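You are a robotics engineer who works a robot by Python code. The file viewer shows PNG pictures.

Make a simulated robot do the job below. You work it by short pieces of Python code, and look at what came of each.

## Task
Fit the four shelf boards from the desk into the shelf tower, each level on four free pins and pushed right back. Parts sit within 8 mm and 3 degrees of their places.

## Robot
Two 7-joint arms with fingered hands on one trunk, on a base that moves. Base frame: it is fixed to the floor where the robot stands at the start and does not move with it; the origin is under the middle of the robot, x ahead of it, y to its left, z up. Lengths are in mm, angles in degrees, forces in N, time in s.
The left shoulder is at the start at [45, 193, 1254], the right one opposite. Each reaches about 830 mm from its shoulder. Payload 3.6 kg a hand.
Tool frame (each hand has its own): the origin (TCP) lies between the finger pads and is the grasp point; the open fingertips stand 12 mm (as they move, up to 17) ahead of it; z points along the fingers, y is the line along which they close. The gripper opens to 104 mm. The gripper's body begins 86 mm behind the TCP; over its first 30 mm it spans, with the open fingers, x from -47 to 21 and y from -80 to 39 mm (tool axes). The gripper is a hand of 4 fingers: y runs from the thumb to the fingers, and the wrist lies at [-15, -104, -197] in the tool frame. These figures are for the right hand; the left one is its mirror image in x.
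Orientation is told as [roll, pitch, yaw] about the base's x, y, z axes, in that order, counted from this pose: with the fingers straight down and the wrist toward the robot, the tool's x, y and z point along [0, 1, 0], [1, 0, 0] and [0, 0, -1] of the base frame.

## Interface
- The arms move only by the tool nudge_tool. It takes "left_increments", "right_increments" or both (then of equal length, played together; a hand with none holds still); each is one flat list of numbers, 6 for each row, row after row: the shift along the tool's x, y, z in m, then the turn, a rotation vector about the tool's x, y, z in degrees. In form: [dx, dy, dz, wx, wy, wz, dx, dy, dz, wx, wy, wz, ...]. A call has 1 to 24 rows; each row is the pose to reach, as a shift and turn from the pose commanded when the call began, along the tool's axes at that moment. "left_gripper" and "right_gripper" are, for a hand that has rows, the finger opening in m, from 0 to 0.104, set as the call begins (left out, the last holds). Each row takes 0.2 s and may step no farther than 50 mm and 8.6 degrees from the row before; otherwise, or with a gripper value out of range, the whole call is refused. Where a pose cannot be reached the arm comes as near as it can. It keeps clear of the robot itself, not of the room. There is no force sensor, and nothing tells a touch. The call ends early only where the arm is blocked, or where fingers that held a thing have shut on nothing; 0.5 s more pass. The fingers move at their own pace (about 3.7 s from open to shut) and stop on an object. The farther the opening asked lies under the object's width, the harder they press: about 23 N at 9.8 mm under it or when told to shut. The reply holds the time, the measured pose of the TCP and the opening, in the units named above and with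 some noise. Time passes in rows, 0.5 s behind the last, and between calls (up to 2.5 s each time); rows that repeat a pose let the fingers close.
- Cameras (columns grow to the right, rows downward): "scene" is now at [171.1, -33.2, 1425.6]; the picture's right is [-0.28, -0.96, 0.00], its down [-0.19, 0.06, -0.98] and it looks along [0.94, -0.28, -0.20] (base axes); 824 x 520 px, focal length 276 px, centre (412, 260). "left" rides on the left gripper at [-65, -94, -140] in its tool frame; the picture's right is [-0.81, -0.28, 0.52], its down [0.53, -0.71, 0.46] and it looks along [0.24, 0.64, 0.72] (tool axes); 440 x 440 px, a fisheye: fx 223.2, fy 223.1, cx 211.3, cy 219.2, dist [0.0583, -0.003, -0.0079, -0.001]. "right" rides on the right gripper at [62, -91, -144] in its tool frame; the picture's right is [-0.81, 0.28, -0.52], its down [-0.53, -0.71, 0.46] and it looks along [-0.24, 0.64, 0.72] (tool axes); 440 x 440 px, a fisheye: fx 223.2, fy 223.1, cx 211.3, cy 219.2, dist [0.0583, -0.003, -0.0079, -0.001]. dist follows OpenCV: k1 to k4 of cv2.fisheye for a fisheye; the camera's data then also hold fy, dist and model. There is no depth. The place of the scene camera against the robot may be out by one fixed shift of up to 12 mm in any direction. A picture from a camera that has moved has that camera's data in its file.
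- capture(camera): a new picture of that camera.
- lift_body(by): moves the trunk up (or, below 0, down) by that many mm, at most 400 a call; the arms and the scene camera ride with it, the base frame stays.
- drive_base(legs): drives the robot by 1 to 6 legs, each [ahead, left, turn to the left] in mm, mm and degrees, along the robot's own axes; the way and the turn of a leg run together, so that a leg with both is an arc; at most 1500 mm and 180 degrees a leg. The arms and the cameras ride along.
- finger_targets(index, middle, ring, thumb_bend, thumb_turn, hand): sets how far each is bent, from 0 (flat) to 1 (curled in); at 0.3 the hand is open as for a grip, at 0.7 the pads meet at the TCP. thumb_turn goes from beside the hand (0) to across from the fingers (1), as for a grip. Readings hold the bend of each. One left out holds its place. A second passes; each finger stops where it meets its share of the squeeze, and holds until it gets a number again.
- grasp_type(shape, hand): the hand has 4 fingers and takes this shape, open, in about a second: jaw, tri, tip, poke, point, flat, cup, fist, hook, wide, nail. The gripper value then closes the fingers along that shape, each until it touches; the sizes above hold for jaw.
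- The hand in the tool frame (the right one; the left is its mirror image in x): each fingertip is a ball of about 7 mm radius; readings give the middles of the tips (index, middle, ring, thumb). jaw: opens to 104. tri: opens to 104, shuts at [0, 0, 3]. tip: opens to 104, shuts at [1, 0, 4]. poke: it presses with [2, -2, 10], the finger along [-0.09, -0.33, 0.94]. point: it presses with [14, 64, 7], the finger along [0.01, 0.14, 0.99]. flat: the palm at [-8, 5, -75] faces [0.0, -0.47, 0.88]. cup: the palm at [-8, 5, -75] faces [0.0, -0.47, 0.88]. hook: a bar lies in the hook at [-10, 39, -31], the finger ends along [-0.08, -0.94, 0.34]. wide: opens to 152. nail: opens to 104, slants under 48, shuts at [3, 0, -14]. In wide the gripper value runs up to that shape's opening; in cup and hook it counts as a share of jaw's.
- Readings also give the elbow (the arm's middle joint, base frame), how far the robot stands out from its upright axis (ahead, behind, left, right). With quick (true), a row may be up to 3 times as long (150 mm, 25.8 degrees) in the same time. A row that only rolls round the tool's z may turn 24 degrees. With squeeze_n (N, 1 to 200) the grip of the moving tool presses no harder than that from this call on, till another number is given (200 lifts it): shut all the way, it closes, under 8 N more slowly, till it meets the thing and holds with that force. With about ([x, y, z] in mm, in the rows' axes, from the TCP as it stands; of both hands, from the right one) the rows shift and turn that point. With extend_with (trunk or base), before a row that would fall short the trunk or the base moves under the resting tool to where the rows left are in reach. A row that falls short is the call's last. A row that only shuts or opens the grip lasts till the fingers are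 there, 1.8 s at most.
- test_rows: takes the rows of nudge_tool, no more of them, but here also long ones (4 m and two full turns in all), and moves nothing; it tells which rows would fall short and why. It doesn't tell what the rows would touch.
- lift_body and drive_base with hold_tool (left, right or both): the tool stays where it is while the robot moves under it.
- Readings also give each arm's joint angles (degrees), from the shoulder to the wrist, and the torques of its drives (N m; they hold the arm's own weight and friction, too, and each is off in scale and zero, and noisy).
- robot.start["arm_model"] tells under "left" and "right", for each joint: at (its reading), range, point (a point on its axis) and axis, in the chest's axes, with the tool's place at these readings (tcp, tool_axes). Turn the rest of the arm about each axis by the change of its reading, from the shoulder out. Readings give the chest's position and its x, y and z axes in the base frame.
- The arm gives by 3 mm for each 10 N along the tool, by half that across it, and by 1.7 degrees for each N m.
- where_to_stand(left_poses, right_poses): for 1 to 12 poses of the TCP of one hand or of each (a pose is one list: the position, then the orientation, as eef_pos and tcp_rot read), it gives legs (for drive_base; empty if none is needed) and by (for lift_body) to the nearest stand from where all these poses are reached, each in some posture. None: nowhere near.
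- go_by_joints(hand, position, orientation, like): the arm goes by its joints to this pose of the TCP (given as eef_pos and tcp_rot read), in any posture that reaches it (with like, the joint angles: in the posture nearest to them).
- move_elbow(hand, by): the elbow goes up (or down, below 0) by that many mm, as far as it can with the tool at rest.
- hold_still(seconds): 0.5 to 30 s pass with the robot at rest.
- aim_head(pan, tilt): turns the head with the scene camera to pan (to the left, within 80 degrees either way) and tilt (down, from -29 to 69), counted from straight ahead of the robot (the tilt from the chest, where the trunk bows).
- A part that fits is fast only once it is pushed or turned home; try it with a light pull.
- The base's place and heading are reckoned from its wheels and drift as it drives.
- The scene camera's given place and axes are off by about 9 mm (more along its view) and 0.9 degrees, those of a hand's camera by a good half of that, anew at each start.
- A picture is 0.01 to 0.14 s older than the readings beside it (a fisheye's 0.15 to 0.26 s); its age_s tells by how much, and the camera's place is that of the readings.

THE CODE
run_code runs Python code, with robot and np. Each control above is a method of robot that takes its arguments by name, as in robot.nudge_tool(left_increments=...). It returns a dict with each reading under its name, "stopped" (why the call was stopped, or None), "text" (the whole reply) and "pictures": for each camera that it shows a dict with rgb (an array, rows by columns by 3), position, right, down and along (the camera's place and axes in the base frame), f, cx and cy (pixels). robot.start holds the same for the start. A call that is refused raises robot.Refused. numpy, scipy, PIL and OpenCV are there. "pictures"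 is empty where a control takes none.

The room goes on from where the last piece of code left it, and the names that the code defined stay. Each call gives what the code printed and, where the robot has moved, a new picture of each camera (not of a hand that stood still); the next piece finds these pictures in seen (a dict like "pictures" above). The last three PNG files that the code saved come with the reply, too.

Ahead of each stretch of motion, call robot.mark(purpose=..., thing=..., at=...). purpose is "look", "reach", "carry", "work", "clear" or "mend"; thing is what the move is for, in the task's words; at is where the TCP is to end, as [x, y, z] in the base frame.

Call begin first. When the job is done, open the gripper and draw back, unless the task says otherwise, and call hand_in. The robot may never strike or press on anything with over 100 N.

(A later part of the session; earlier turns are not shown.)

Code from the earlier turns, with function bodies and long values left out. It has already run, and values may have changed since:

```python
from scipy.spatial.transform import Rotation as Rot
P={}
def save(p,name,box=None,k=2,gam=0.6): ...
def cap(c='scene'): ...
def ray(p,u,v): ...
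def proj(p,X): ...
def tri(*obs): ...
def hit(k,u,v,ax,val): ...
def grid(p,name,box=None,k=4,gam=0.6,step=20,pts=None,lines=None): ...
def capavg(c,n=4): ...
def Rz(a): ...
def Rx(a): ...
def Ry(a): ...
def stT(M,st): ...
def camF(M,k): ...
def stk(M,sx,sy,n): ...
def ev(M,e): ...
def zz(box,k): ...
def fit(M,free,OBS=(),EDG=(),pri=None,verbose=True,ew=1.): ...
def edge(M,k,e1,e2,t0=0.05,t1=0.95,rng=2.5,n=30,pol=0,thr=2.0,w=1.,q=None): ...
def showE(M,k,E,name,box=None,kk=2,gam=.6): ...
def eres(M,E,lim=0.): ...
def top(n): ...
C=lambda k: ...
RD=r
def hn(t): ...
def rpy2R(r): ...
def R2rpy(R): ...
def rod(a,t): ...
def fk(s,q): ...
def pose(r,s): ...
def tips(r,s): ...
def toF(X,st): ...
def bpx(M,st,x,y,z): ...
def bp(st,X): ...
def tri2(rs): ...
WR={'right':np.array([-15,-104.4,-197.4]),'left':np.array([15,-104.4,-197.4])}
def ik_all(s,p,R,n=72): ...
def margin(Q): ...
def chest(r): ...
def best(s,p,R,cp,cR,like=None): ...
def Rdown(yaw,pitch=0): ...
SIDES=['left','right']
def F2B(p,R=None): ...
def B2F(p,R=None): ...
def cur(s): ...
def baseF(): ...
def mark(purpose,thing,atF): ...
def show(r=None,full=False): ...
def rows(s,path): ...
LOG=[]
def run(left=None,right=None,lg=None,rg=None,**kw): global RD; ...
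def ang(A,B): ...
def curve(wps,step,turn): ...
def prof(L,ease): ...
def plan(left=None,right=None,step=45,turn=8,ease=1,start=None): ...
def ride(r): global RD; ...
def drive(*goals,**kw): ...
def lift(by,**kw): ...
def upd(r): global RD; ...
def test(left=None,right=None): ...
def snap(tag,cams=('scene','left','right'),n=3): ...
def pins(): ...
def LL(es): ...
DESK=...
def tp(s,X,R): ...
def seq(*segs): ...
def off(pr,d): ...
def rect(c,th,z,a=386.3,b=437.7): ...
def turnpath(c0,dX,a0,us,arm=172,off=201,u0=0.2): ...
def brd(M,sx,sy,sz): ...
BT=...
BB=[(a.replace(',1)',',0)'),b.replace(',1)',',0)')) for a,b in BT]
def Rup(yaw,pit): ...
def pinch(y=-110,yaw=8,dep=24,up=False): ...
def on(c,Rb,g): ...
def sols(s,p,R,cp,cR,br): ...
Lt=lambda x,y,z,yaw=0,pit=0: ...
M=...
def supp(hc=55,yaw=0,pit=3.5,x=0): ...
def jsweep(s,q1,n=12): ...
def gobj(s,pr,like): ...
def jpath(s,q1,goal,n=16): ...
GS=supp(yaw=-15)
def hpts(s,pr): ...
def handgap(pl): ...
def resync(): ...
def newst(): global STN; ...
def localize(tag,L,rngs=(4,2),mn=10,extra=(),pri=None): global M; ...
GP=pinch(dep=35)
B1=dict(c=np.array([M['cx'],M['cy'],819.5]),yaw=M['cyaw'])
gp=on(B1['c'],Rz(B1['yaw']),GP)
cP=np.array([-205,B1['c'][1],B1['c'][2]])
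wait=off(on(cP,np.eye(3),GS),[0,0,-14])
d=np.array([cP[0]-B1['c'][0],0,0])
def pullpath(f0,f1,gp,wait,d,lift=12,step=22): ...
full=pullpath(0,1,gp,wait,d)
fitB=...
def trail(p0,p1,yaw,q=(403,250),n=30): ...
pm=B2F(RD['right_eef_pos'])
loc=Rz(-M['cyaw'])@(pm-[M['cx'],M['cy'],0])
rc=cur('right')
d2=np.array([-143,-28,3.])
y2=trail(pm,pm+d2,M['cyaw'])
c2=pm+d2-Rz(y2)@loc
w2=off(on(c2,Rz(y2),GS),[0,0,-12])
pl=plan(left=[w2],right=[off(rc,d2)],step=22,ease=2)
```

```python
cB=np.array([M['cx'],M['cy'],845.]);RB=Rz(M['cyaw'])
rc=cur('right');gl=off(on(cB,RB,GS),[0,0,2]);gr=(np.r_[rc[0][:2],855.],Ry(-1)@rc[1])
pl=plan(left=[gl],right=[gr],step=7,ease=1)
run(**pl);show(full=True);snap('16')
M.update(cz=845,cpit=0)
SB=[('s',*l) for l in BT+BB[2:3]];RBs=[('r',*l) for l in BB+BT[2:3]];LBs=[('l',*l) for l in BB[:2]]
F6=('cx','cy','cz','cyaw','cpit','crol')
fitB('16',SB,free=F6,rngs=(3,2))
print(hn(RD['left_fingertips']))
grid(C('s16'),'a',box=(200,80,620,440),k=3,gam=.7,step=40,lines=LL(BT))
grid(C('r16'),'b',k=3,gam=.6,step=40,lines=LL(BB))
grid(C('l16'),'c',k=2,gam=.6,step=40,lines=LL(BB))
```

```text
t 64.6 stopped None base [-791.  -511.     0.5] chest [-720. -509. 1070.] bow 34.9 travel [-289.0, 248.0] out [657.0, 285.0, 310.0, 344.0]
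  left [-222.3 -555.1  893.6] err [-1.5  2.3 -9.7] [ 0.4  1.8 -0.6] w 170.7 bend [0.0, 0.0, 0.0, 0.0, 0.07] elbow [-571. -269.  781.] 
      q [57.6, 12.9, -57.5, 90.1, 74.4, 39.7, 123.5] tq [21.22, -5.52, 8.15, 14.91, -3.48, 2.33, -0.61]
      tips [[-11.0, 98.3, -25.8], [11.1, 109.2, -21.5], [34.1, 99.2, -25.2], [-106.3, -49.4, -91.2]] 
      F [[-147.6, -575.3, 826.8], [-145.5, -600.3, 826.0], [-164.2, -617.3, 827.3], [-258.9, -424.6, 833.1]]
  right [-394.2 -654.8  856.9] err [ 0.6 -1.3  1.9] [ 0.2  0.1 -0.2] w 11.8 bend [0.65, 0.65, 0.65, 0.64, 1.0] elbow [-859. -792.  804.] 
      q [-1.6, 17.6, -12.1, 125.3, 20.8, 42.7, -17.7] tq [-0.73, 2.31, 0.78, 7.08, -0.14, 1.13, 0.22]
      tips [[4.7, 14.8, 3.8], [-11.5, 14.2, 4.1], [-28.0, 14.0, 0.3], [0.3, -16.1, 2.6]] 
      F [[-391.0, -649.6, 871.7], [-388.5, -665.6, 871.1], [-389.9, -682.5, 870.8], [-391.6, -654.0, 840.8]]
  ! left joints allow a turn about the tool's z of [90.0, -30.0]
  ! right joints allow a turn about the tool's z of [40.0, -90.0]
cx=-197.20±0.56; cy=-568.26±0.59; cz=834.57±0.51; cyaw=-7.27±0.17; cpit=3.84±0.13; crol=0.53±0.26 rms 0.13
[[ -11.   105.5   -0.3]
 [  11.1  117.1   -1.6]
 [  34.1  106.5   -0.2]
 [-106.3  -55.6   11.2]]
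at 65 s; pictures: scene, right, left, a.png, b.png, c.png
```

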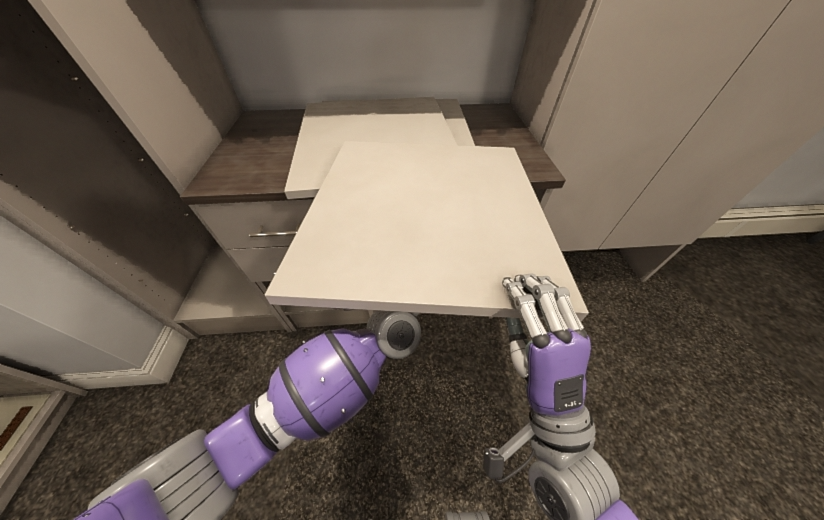

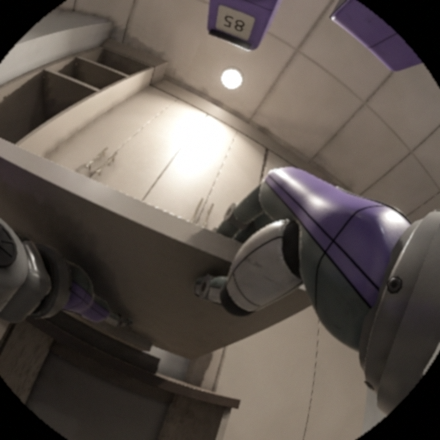

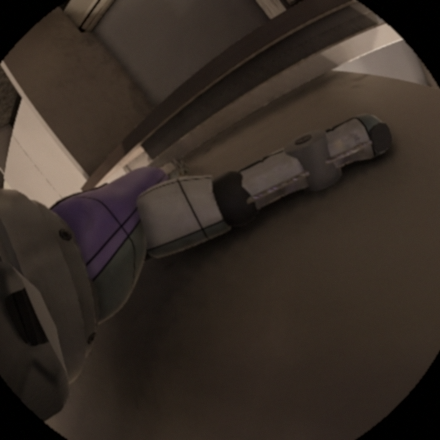

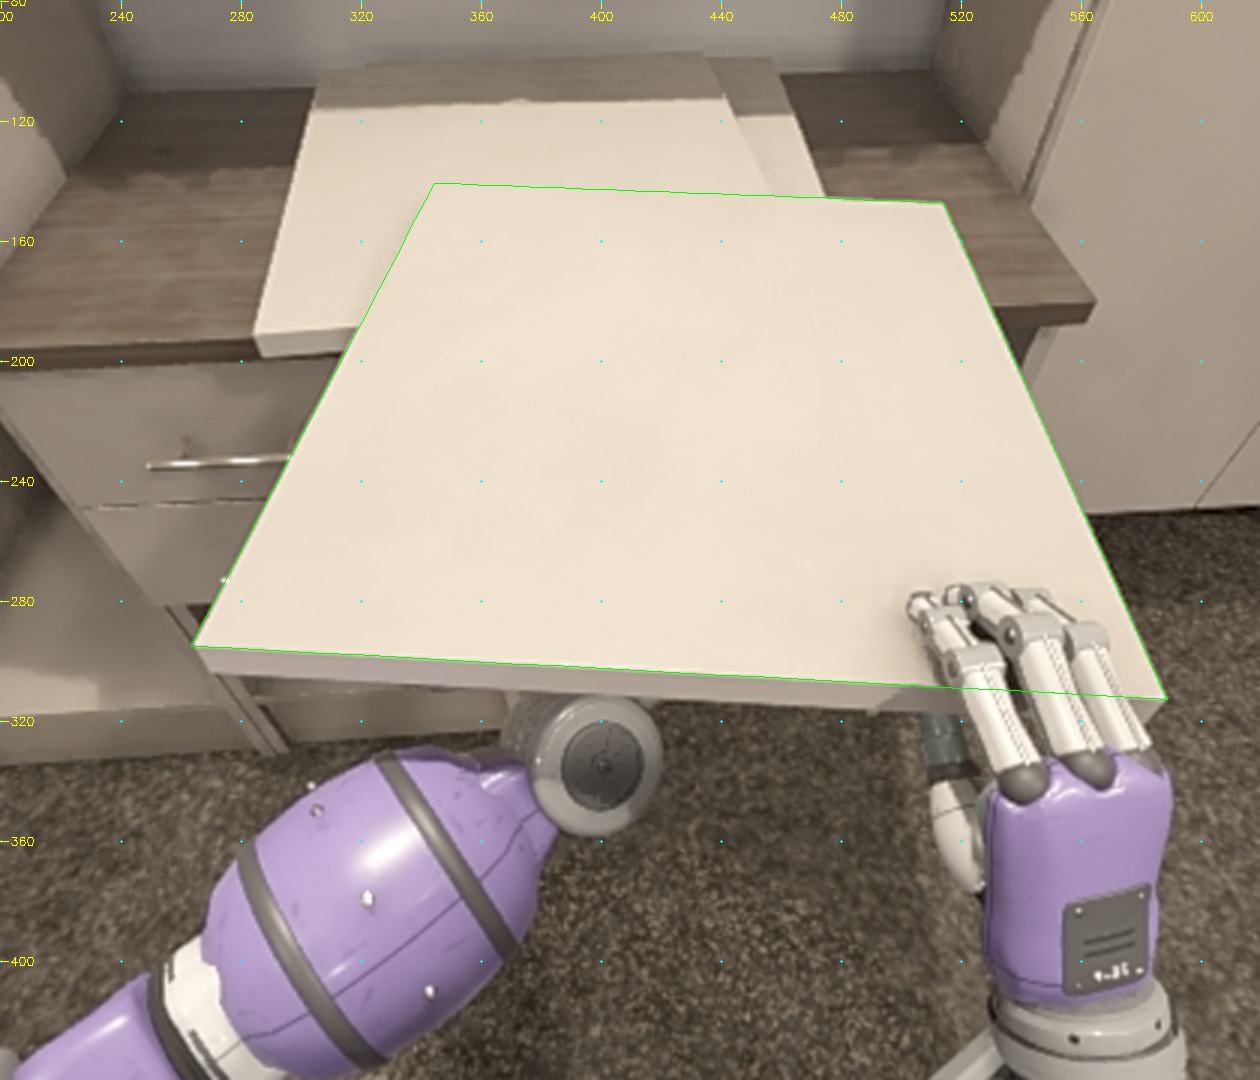

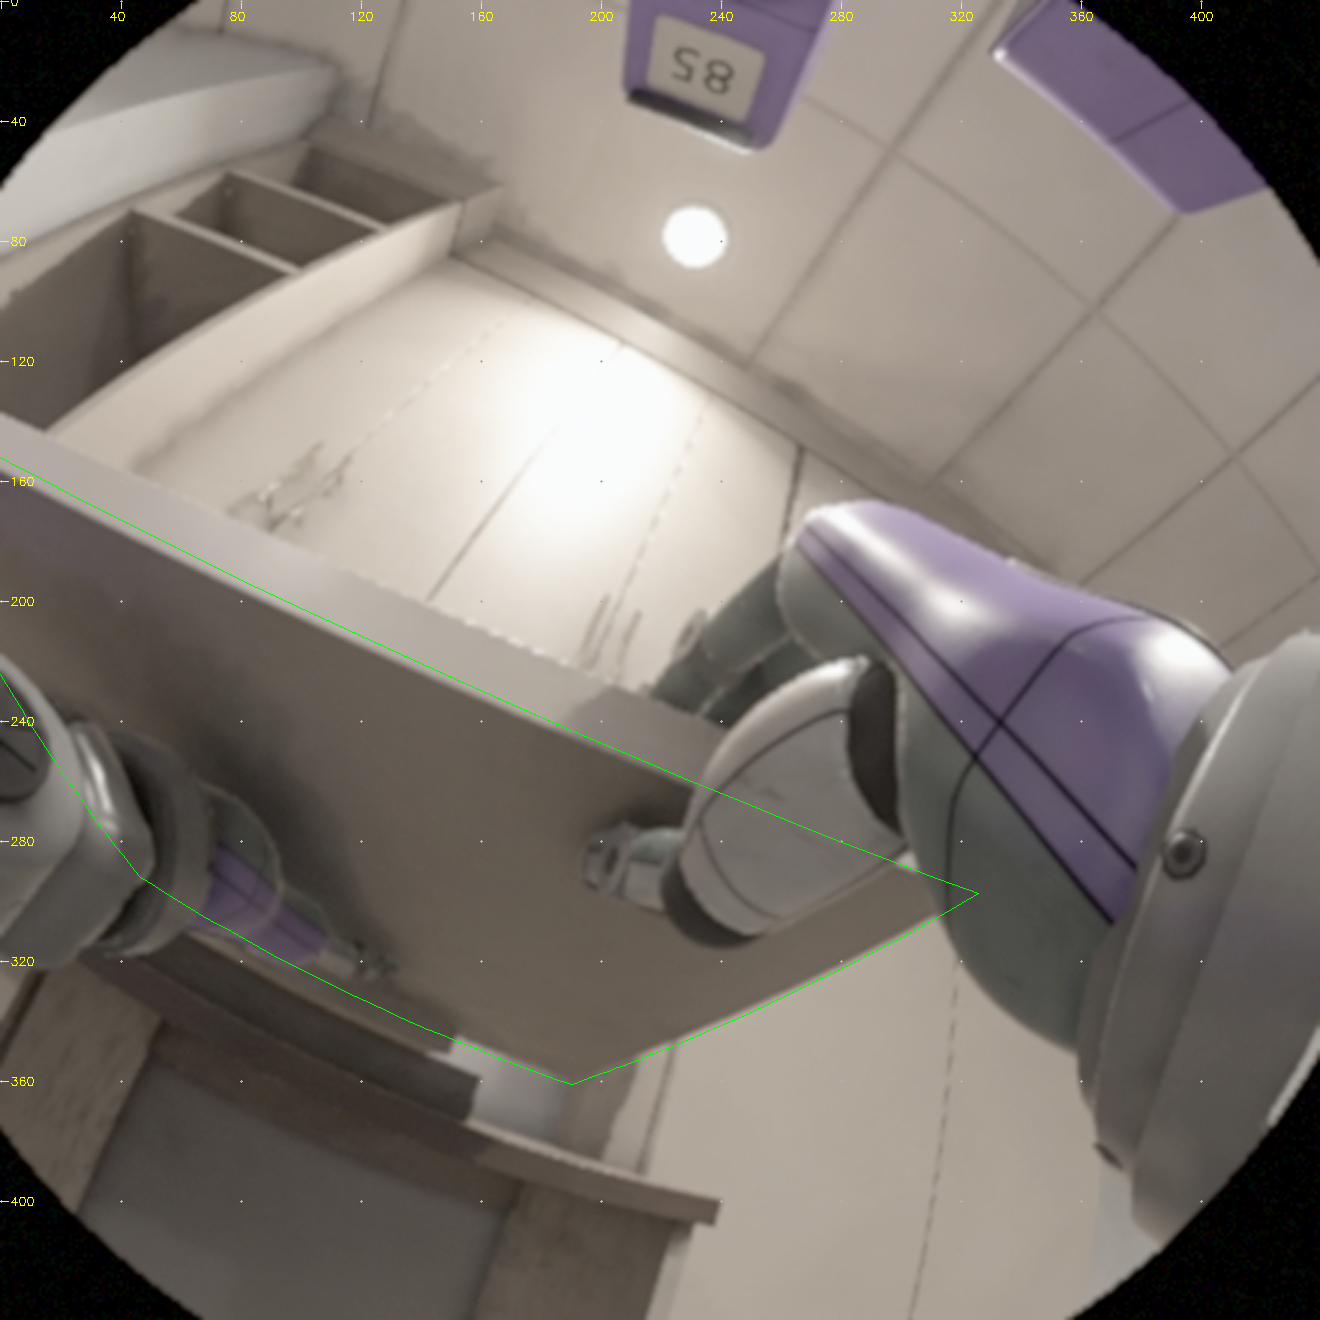

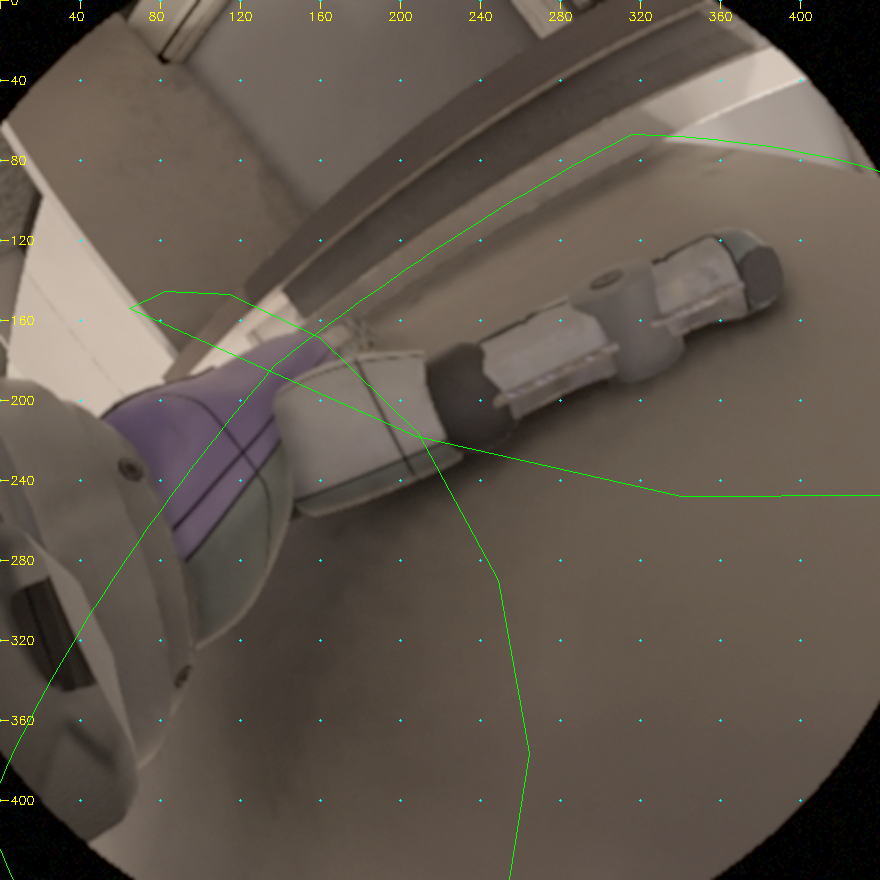

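```python
def rotabout(pr,pt,R): return (pt+R@(pr[0]-pt),R@pr[1])
gl=off(rotabout(cur('left'),cB,Ry(-2)),[0,0,13])
run(**plan(left=[gl],step=6,ease=0));show(full=True);snap('17')
M.update(cz=846,cpit=0.3,crol=1.5)
fitB('17',SB,free=F6,rngs=(3,2))
grid(C('s17'),'a',box=(200,80,620,440),k=3,gam=.7,step=40,lines=LL(BT))
```

```text
t 65.9 stopped None base [-791.  -511.     0.5] chest [-720. -510. 1070.] bow 34.9 travel [-289.0, 248.0] out [660.0, 285.0, 308.0, 344.0]
  left [-223.8 -556.6  914.9] err [-1.   0.9 -0.4] [ 0.4  1.3 -0.5] w 168.5 bend [0.0, 0.0, 0.0, 0.01, 0.01] elbow [-567. -274.  781.] 
      q [58.4, 12.7, -56.9, 91.5, 73.8, 39.3, 122.4] tq [21.93, -4.62, 8.85, 13.5, -3.31, 2.55, -0.58]
      tips [[-11.6, 98.0, -27.1], [9.9, 109.0, -23.3], [33.4, 100.8, -28.0], [-107.3, -44.7, -92.2]] 
      F [[-146.7, -575.8, 850.4], [-144.4, -600.1, 849.2], [-162.3, -618.1, 848.0], [-253.9, -426.5, 850.1]]
  right [-394.  -654.1  854.7] err [ 0.8 -0.7 -0.3] [ 0.4  0.  -0.1] w 10.9 bend [0.64, 0.64, 0.66, 0.64, 1.0] elbow [-854. -792.  801.] 
      q [-1.4, 17.6, -12.2, 125.0, 20.8, 42.9, -17.5] tq [-0.07, 1.63, 1.1, 6.7, -0.04, 1.12, 0.17]
      tips [[7.5, 14.4, 4.4], [-11.1, 14.2, 4.0], [-28.0, 14.0, 0.3], [1.0, -14.9, 2.6]] 
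      F [[-390.8, -646.2, 869.2], [-388.5, -664.7, 868.8], [-389.7, -681.9, 868.5], [-391.6, -652.7, 839.8]]
  ! left joints allow a turn about the tool's z of [90.0, -30.0]
cx=-194.16±26.55; cy=-570.27±40.97; cz=851.11±80.58; cyaw=-7.51±4.22; cpit=-1.23±6.41; crol=2.70±8.08 rms 0.11
at 66 s; pictures: scene, right, left, a.png
```

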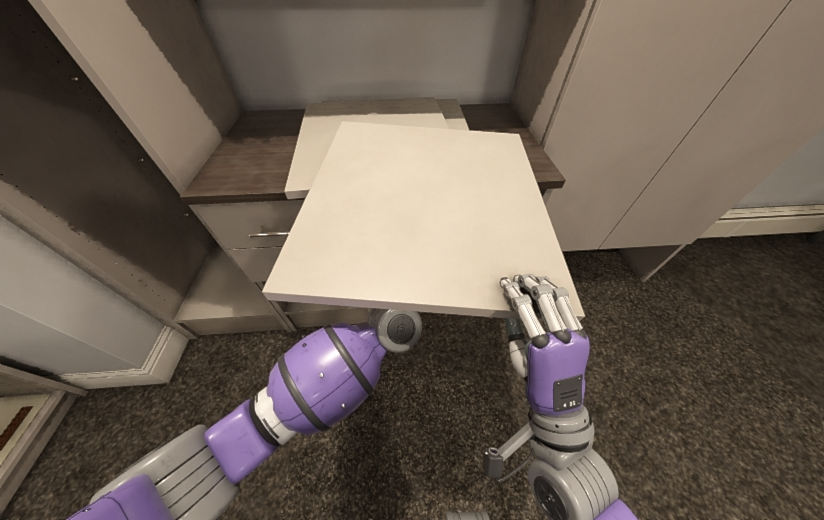

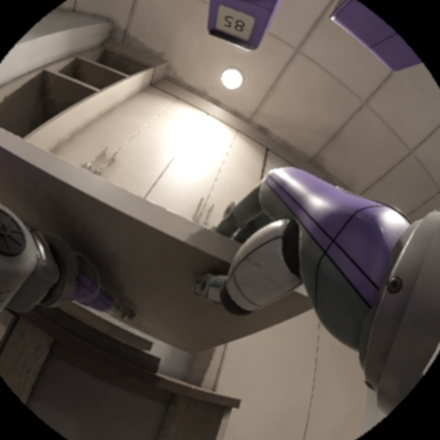

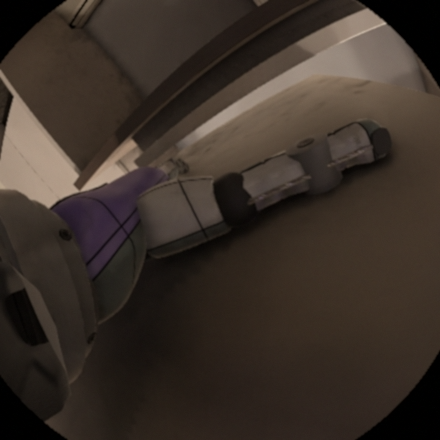

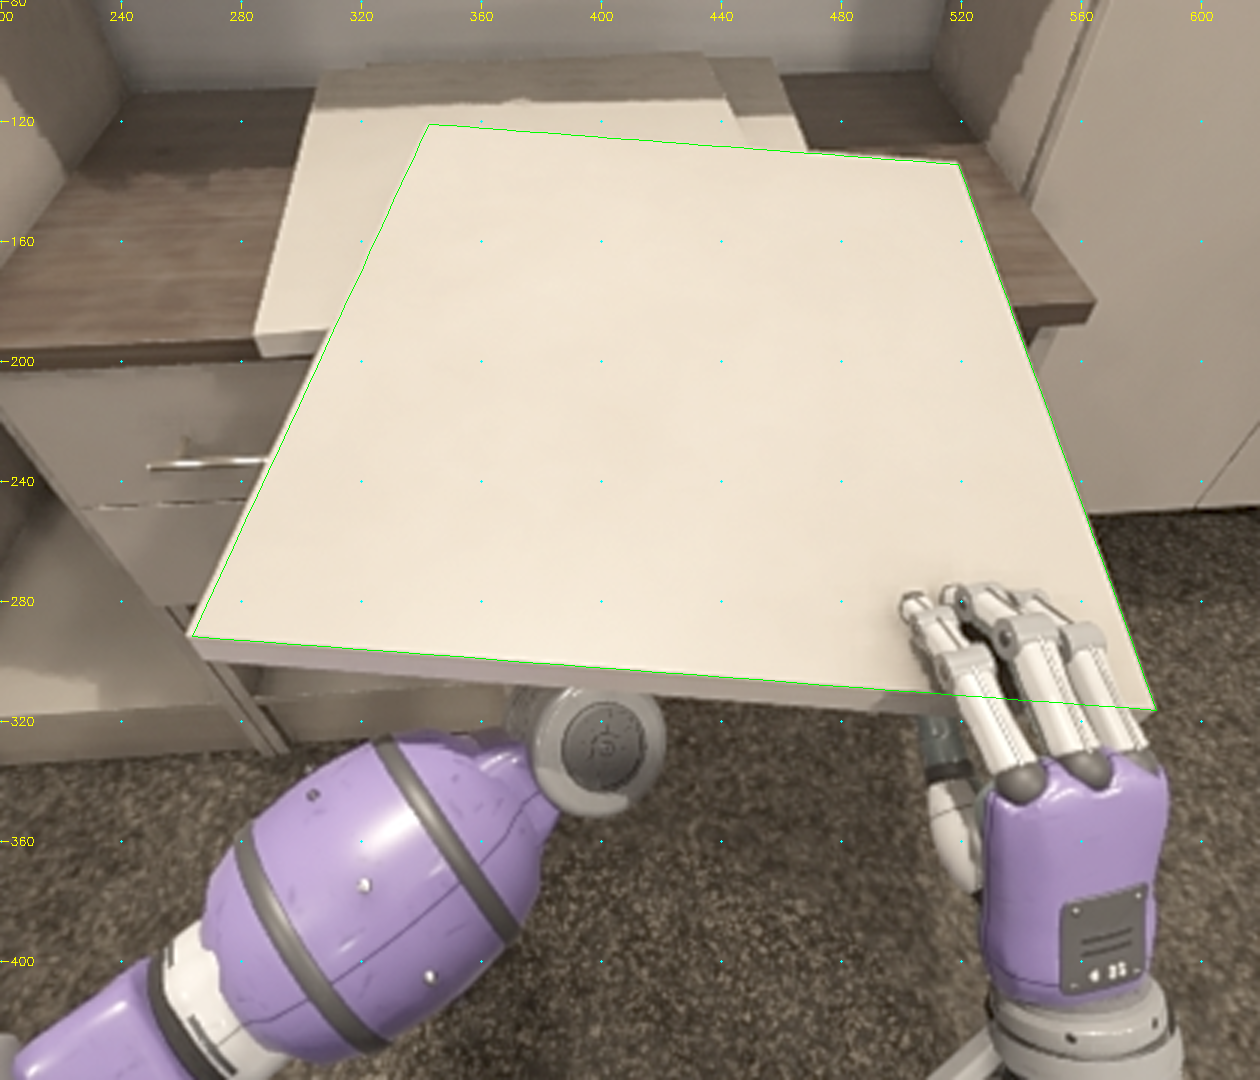

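```python
fitB('17',SB,free=F6,rngs=(4,2,1.5))
def Bpose(): return np.array([M['cx'],M['cy'],M['cz']]),Rz(M['cyaw'])@Ry(M['cpit'])@Rx(M['crol'])
def setB(c,R):
    y,p,r=Rot.from_matrix(R).as_euler('ZYX',degrees=True);M.update(cx=c[0],cy=c[1],cz=c[2],cyaw=y,cpit=p,crol=r)
G={}
def hold():
    c,R=Bpose()
    for s in SIDES:
        p,Rh=cur(s);G[s]=(R.T@(p-c),R.T@Rh)
    print('hold',{s:G[s][0].round(1) for s in G},np.degrees(Rot.from_matrix(G['left'][1]@GS[1].T).as_rotvec()).round(1),GS[0].round(1))
def Bcmd():
    p,Rh=cur('left');R=Rh@G['left'][1].T;return p-R@G['left'][0],R
hold()
def bplan(wps,step=25,turn=3,ease=2,start=None):
    f,L=curve([start or Bcmd()]+[(np.array(c,float),R) for c,R in wps],step,turn);bs=[f(t) for t in prof(L,ease)]
    return {s:[on(c,R,G[s]) for c,R in bs] for s in SIDES}
print('head cam',B2F(P['s17']['position']),baseF())
def chestat(b,z):
    bow=np.interp(z,[781,1070,1260,1318],[58,34.9,19.1,14.3]);dx=np.interp(z,[781,1070,1260,1318],[130,71,25,11])
    return np.array([b[0]+dx,b[1]+1,z]),Ry(bow)
def rep(name,c,rol,b,z,GG=None,yaw=0):
    cp,cR=chestat(b,z);print(name)
    for s in SIDES:
        Q=sols(s,*on(c,Rz(yaw)@Rx(rol),(GG or G)[s]),cp,cR,1)
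        print('  ',s,len(Q),*( [Q[0].round(0),Q[len(Q)//2].round(0),Q[-1].round(0),'elb',(cR@fk(s,Q[len(Q)//2])[2][3]+cp).round(0)] if len(Q) else []))
rep('z3 pre',[-260,195,965],18,[-790,185],1220)
rep('z3 mid',[0,195,965],18,[-530,185],1220)
rep('z3 end',[215,195,965],18,[-530,185],1220)
rep('z3 down',[222,195,860],0,[-490,185],1150)
rep('z3 mid',[40,195,965],18,[-490,185],1150)
```

```text
cx=-195.13±0.53; cy=-568.35±0.61; cz=852.99±0.48; cyaw=-7.64±0.16; cpit=-1.14±0.13; crol=2.42±0.30 rms 0.11
hold {'left': array([-27.6,   9.8,  62.5]), 'right': array([-186.5, -110.5,   10.4])} [-2.2 -0.8  0.2] [-26.8   7.2  56.3]
head cam [-578.111 -517.028 1151.3  ] [-791.008 -511.011    0.54 ]
z3 pre
   left 12 [ 20.   1. -24.  99.   4.  18. 158.] [ 33.  19. -47.  99.  65.  32. 112.] [ 50.  28. -71.  99.  86.  52. 105.] elb [-664.  458.  918.]
   right 16 [-14.  -4.  -7. 107.  -6.  57.  18.] [ -3.  25. -34. 107.  35.  66. -18.] [ 23.  41. -71. 107.  59.  87. -39.] elb [-839. -122.  940.]
z3 mid
   left 12 [ 20.   1. -24.  99.   4.  18. 158.] [ 33.  19. -47.  99.  65.  32. 112.] [ 50.  28. -71.  99.  86.  52. 105.] elb [-404.  458.  918.]
   right 16 [-14.  -4.  -7. 107.  -6.  57.  18.] [ -3.  25. -34. 107.  35.  66. -18.] [ 23.  41. -71. 107.  59.  87. -39.] elb [-579. -122.  940.]
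z3 end
   left 10 [ 67.  -5. -29.  30.  13.  41. 167.] [ 71.  -1. -53.  30.  44.  44. 158.] [ 76.   1. -72.  30.  66.  49. 154.] elb [-230.  351. 1021.]
   right 16 [24. -6. -3. 78. -6. 48. 20.] [ 32.  17. -36.  78.  44.  57. -11.] [ 51.  29. -71.  78.  76.  77. -23.] elb [-402.  -81.  917.]
z3 down
   left 8 [ 65.  -4. -39.  36.  35.  51. 166.] [ 70.   0. -57.  36.  57.  56. 161.] [ 74.   2. -72.  36.  73.  61. 158.] elb [-203.  354.  917.]
   right 17 [ 20.  -5.   2.  93. -28.  45.  26.] [ 26.  22. -28.  93.  30.  45. -16.] [ 50.  40. -70.  93.  70.  68. -39.] elb [-405. -109.  845.]
z3 mid
   left 14 [  22.   -7.  -20.  114.  -64.    8. -140.] [ 39.  21. -46. 114.  91.  29.  85.] [ 62.  33. -74. 114. 103.  55.  89.] elb [-345.  469.  850.]
   right 16 [-15.  -4.  -9. 125.  -8.  47.  18.] [ -3.  28. -33. 125.  38.  57. -27.] [ 26.  47. -70. 125.  61.  81. -49.] elb [-547. -139.  886.]
at 66 s; pictures: none, as the robot has not moved
```

```python
YC=M['W']/2
mark('carry','shelf board 1',on([222,YC,M['z3']+3],np.eye(3),G['right'])[0])
b=baseF()
pl=bplan([([-225,-545,876],Rz(-5)),([b[0]+522,b[1]+28,885],Rz(b[2]))])
if test(**pl) and run(**pl):
    show()
    if lift(85):
        show()
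        snap('18');setB(*Bcmd());print(Bcmd()[0]);fitB('18',SB,free=F6,rngs=(4,2,1.5))
```

```text
t 68.2 stopped None base [-791.  -511.     0.5] chest [-718. -510. 1073.] bow 34.9 travel [-289.0, 248.0] out [590.0, 285.0, 358.0, 371.0]
  left [-296.9 -473.6  946.7] err [-0.2 -0.1 -0.8] [ 0.2  0.4 -0.3] w 165.4 bend [0.0, 0.01, 0.0, 0.1, 0.0] elbow [-648. -223.  767.] 
      q [42.2, 21.6, -48.9, 116.0, 80.5, 40.9, 106.1] tq [17.56, -1.96, 7.09, 14.98, -4.34, 0.96, -0.54]
  right [-454.2 -595.4  896.7] err [ 0.3 -0.1  1.3] [-0.1 -0.1 -0.1] w 11.5 bend [0.65, 0.65, 0.65, 0.64, 1.0] elbow [-892. -813.  836.] 
      q [-10.5, 22.4, -19.7, 137.9, 16.2, 38.5, -21.7] tq [-2.97, 1.76, 0.62, 6.67, 0.05, 0.92, 0.17]
  ! left joints allow a turn about the tool's z of [330.0, -40.0]
  ! right joints allow a turn about the tool's z of [20.0, -40.0]
t 70.0 stopped None base [-791.  -511.     0.5] chest [-733. -509. 1151.] bow 30.2 travel [-374.0, 163.0] out [590.0, 265.0, 311.0, 343.0]
  left [-296.1 -473.4 1030.8] err [-0.2 -0.1 -0.8] [ 0.2  0.4 -0.3] w 166.0 bend [0.0, 0.01, 0.0, 0.07, 0.0] elbow [-690. -266.  833.] 
      q [31.5, 12.7, -37.6, 114.5, 70.7, 28.2, 111.2] tq [17.69, -3.44, 4.28, 16.62, -3.04, 1.48, -0.54]
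  right [-452.3 -594.1  981.1] err [ 0.3 -0.1  1.3] [-0.1 -0.1 -0.1] w 11.8 bend [0.65, 0.65, 0.65, 0.64, 1.0] elbow [-905. -790.  905.] 
      q [-13.8, 17.4, -16.8, 137.9, 9.5, 34.7, -13.8] tq [-2.48, 0.56, 0.08, 7.64, 0.11, 1.07, 0.19]
[-267.995 -482.715  969.151]
cx=-263.49±0.45; cy=-481.38±0.74; cz=971.58±0.47; cyaw=1.09±0.17; cpit=-1.65±0.14; crol=-2.55±0.32 rms 0.29
at 70 s; pictures: scene, right, left
```

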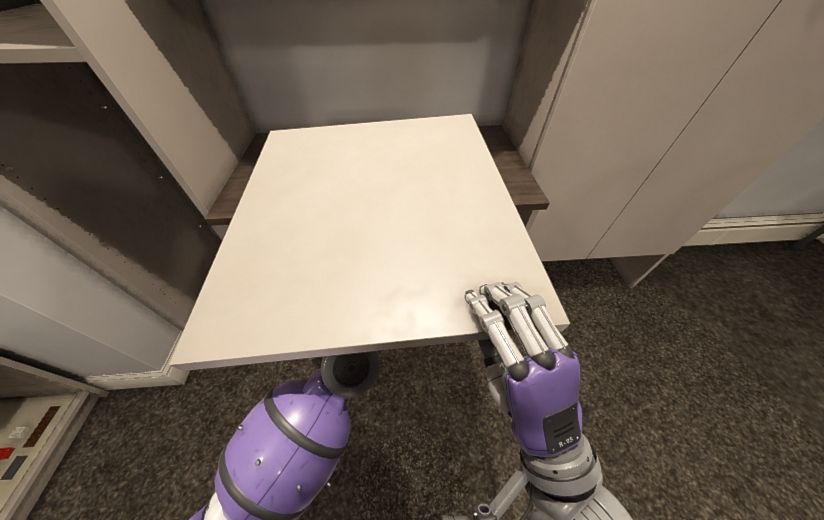

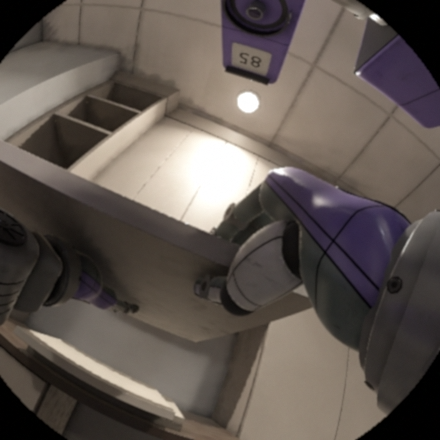

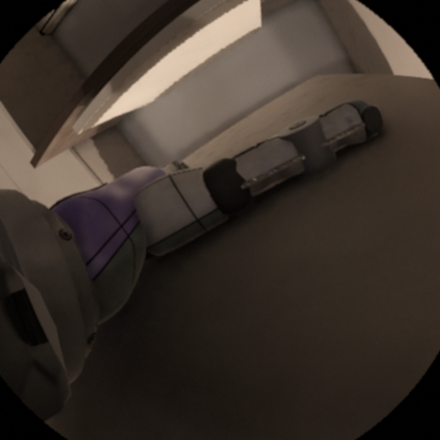

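```python
def inboard():
    c,R=Bpose()
    for s in SIDES: print(s,((B2F(tips(RD,s))-c)@R).round(1).tolist())
    pl_,Rl=B2F(*pose(RD,'left'));print('hn',hn(RD['left_fingertips']).tolist(),'cam',((pl_+Rl@[-63,-92,-144]-c)@R).round(1),'wrist',((pl_+Rl@WR['left']-c)@R).round(1))
inboard()
for r in LOG[-4:]: print(hn(r['left_fingertips']).tolist())
grid(C('s18'),'a',box=(150,80,620,440),k=3,gam=.7,step=40,lines=LL(BT))
grid(C('r18'),'b',k=3,gam=.6,step=40,lines=LL(BB))
```

```text
left [[46.6, -2.7, -2.8], [49.5, -26.3, -3.1], [35.4, -45.7, -2.3], [-75.6, 130.2, -6.7]]
right [[-187.8, -103.2, 23.0], [-182.5, -119.4, 23.3], [-182.7, -135.6, 23.4], [-188.8, -107.6, -5.2]]
hn [[-11.8, 105.0, 2.2], [10.2, 114.0, 1.7], [32.7, 105.6, 2.9], [-107.6, -48.0, 4.0]] cam [-154.   105.6  -29.2] wrist [-207.7   39.6  -72.3]
[[-11.0, 105.5, -0.3], [11.1, 117.1, -1.6], [34.1, 106.5, -0.2], [-106.3, -55.6, 11.2]]
[[-11.6, 104.6, -1.3], [9.9, 116.1, -3.1], [33.4, 106.6, -3.4], [-107.3, -52.0, 8.1]]
[[-11.8, 105.0, 2.2], [9.8, 115.1, 0.8], [32.1, 104.7, 2.1], [-107.6, -48.0, 4.0]]
[[-11.8, 105.0, 2.2], [10.2, 114.0, 1.7], [32.7, 105.6, 2.9], [-107.6, -48.0, 4.0]]
at 70 s; pictures: a.png, b.png
```

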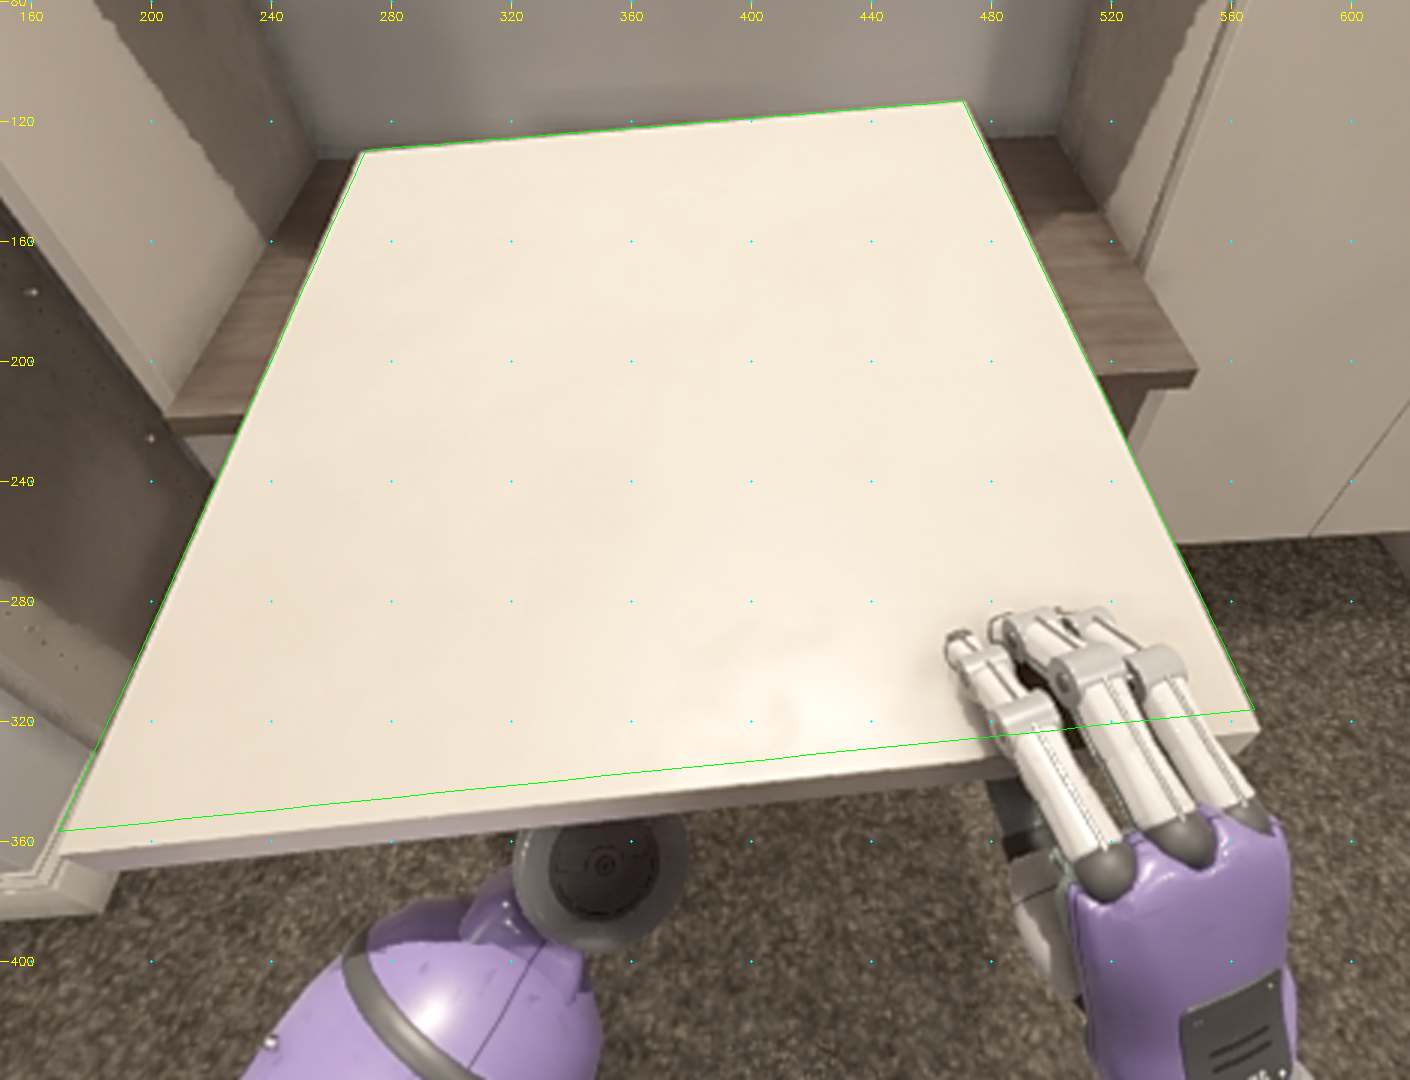

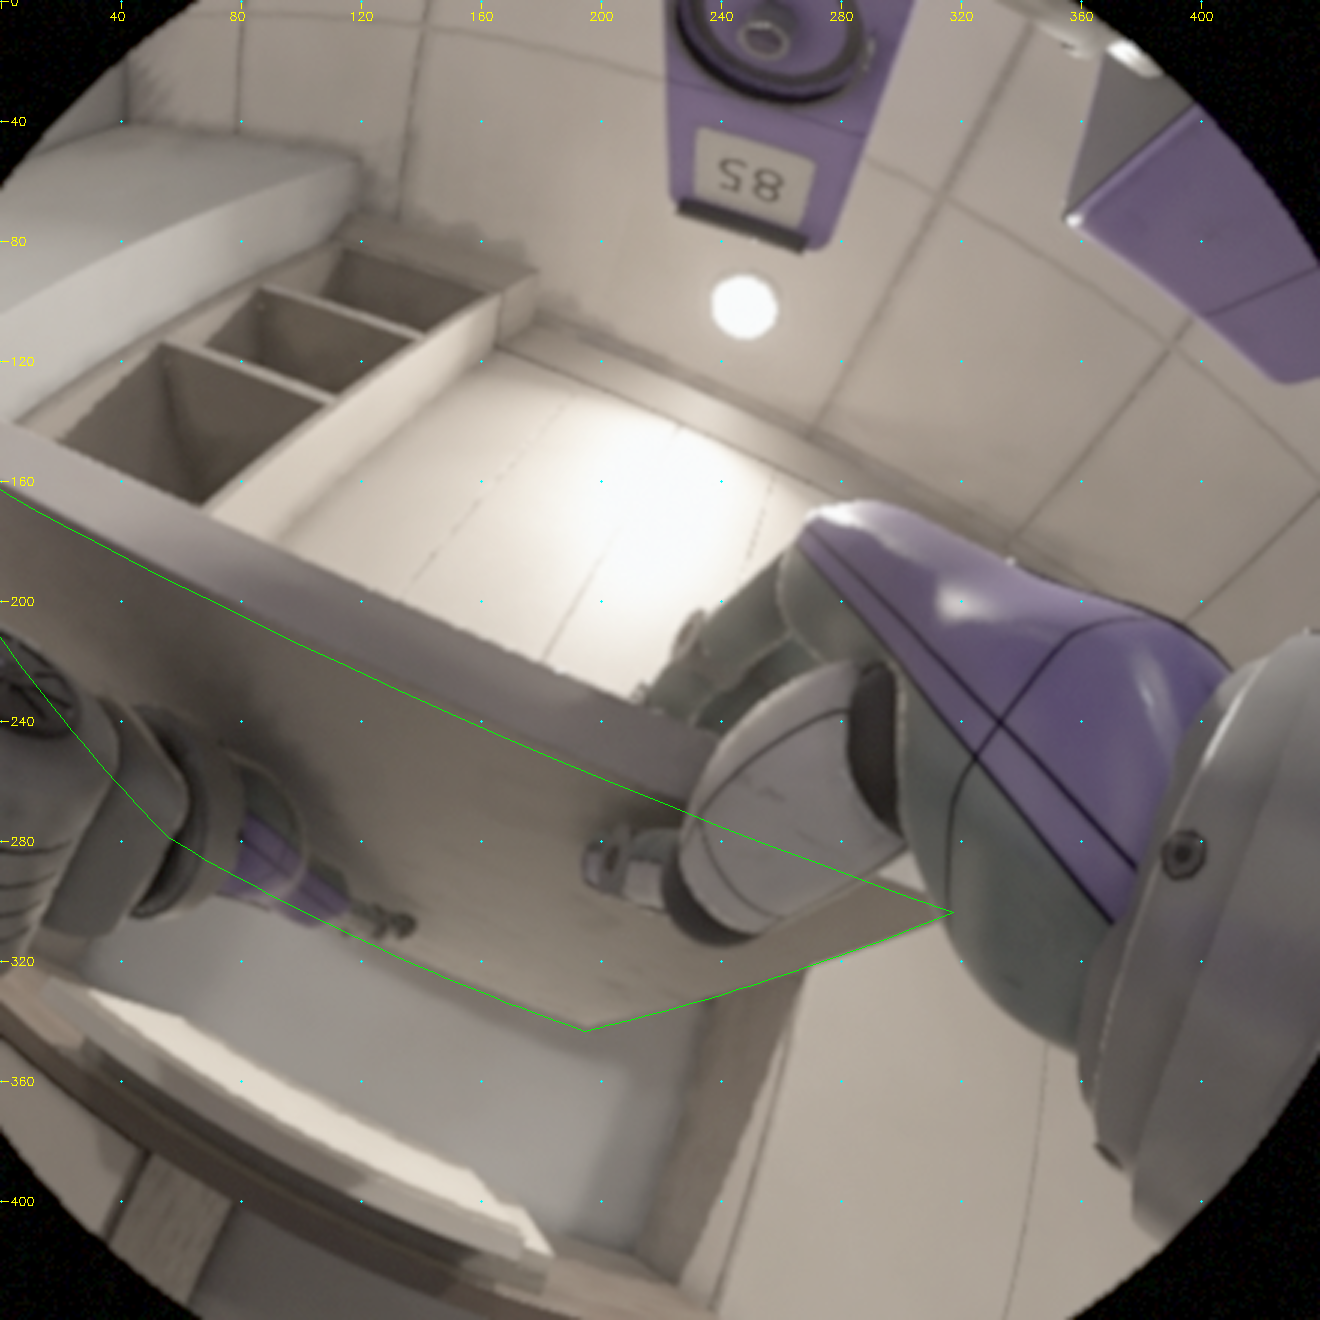

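```python
M['cx']-=4;M['cz']+=3
fitB('18',SB,free=F6,rngs=(3,2,1.5));inboard();hold()
c,R=Bcmd();b=baseF()
drive([-795,YC-(c[1]-b[1])+5,0]);show()
newst();snap('19');setB(*Bcmd())
def TL(z0,z1): return [('s',f'0,0,{z0}',f'0,0,{z1}'),('s',f'0,-t,{max(z0,780)}',f'0,-t,{max(z1,800)}'),('s',f'0,W,{z0}',f'0,W,{z1}')]
TS=[('s','sf,0,zA','sf,W,zA'),('s','sf,0,zA-th','sf,W,zA-th'),('s',*DESK[0])]
E=localize('19',TL(850,1250)+TS)
E2=fitB('19',SB,free=F6,rngs=(3,2,1.5));inboard()
showE(M,'s19',E+E2,'a')
```

```text
cx=-263.32±0.42; cy=-481.58±0.72; cz=971.38±0.44; cyaw=1.13±0.16; cpit=-1.69±0.13; crol=-2.50±0.32 rms 0.29
left [[46.5, -2.5, -2.7], [49.3, -26.1, -2.9], [35.2, -45.6, -2.1], [-75.7, 130.4, -6.5]]
right [[-188.1, -102.8, 23.5], [-182.7, -119.1, 23.8], [-183.0, -135.2, 23.9], [-189.1, -107.3, -4.7]]
hn [[-11.8, 105.0, 2.2], [10.2, 114.0, 1.7], [32.7, 105.6, 2.9], [-107.6, -48.0, 4.0]] cam [-154.2  105.8  -28.9] wrist [-207.9   39.9  -71.9]
hold {'left': array([-30.6,   6.3,  61.5]), 'right': array([-191.2, -109.2,    9.3])} [ 0.3  0.8 -0.1] [-26.8   7.2  56.3]
t 77.3 stopped None base [-792.3  171.6   -0.4] chest [-733.  172. 1151.] bow 30.2 travel [-374.0, 162.0] out [590.0, 265.0, 310.0, 343.0]
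  left [-294.9  204.4 1030.9] err [-0.2 -0.1 -0.8] [ 0.2  0.4 -0.3] w 166.9 bend [0.0, 0.01, 0.0, 0.06, 0.0] elbow [-686.  412.  832.] 
      q [31.3, 12.5, -37.4, 114.5, 70.3, 28.1, 111.5] tq [17.17, -2.15, 3.92, 15.57, -3.01, 1.56, -0.48]
  right [-453.2   83.7  980.5] err [ 0.3 -0.1  1.3] [-0.1 -0.1 -0.1] w 11.3 bend [0.65, 0.64, 0.65, 0.64, 1.0] elbow [-907. -106.  904.] 
      q [-13.7, 17.5, -16.8, 137.8, 9.6, 34.8, -13.8] tq [-1.59, 0.65, 0.08, 8.08, 0.11, 1.05, 0.21]
yaw3=-8.37±0.14; ox3=433.15±0.89; oy3=-85.30±0.48 rms 0.4
s19 0,W,850 | 0,W,1250 10 0.02 0.79
cx=-265.38±0.41; cy=200.50±0.71; cz=971.27±0.43; cyaw=0.85±0.15; cpit=-1.88±0.13; crol=-2.54±0.32 rms 0.24
left [[46.2, -1.2, -2.7], [49.0, -24.9, -3.0], [35.0, -43.8, -2.6], [-77.7, 133.0, -5.3]]
right [[-189.1, -102.9, 23.6], [-183.7, -119.2, 23.9], [-184.0, -135.3, 24.0], [-190.2, -107.4, -4.6]]
hn [[-11.8, 105.0, 2.2], [10.2, 114.0, 1.7], [32.2, 105.6, 2.5], [-108.1, -50.3, 4.4]] cam [-154.3  107.6  -27.7] wrist [-208.4   41.8  -70.7]
at 77 s; pictures: scene, right, left, a.png
```

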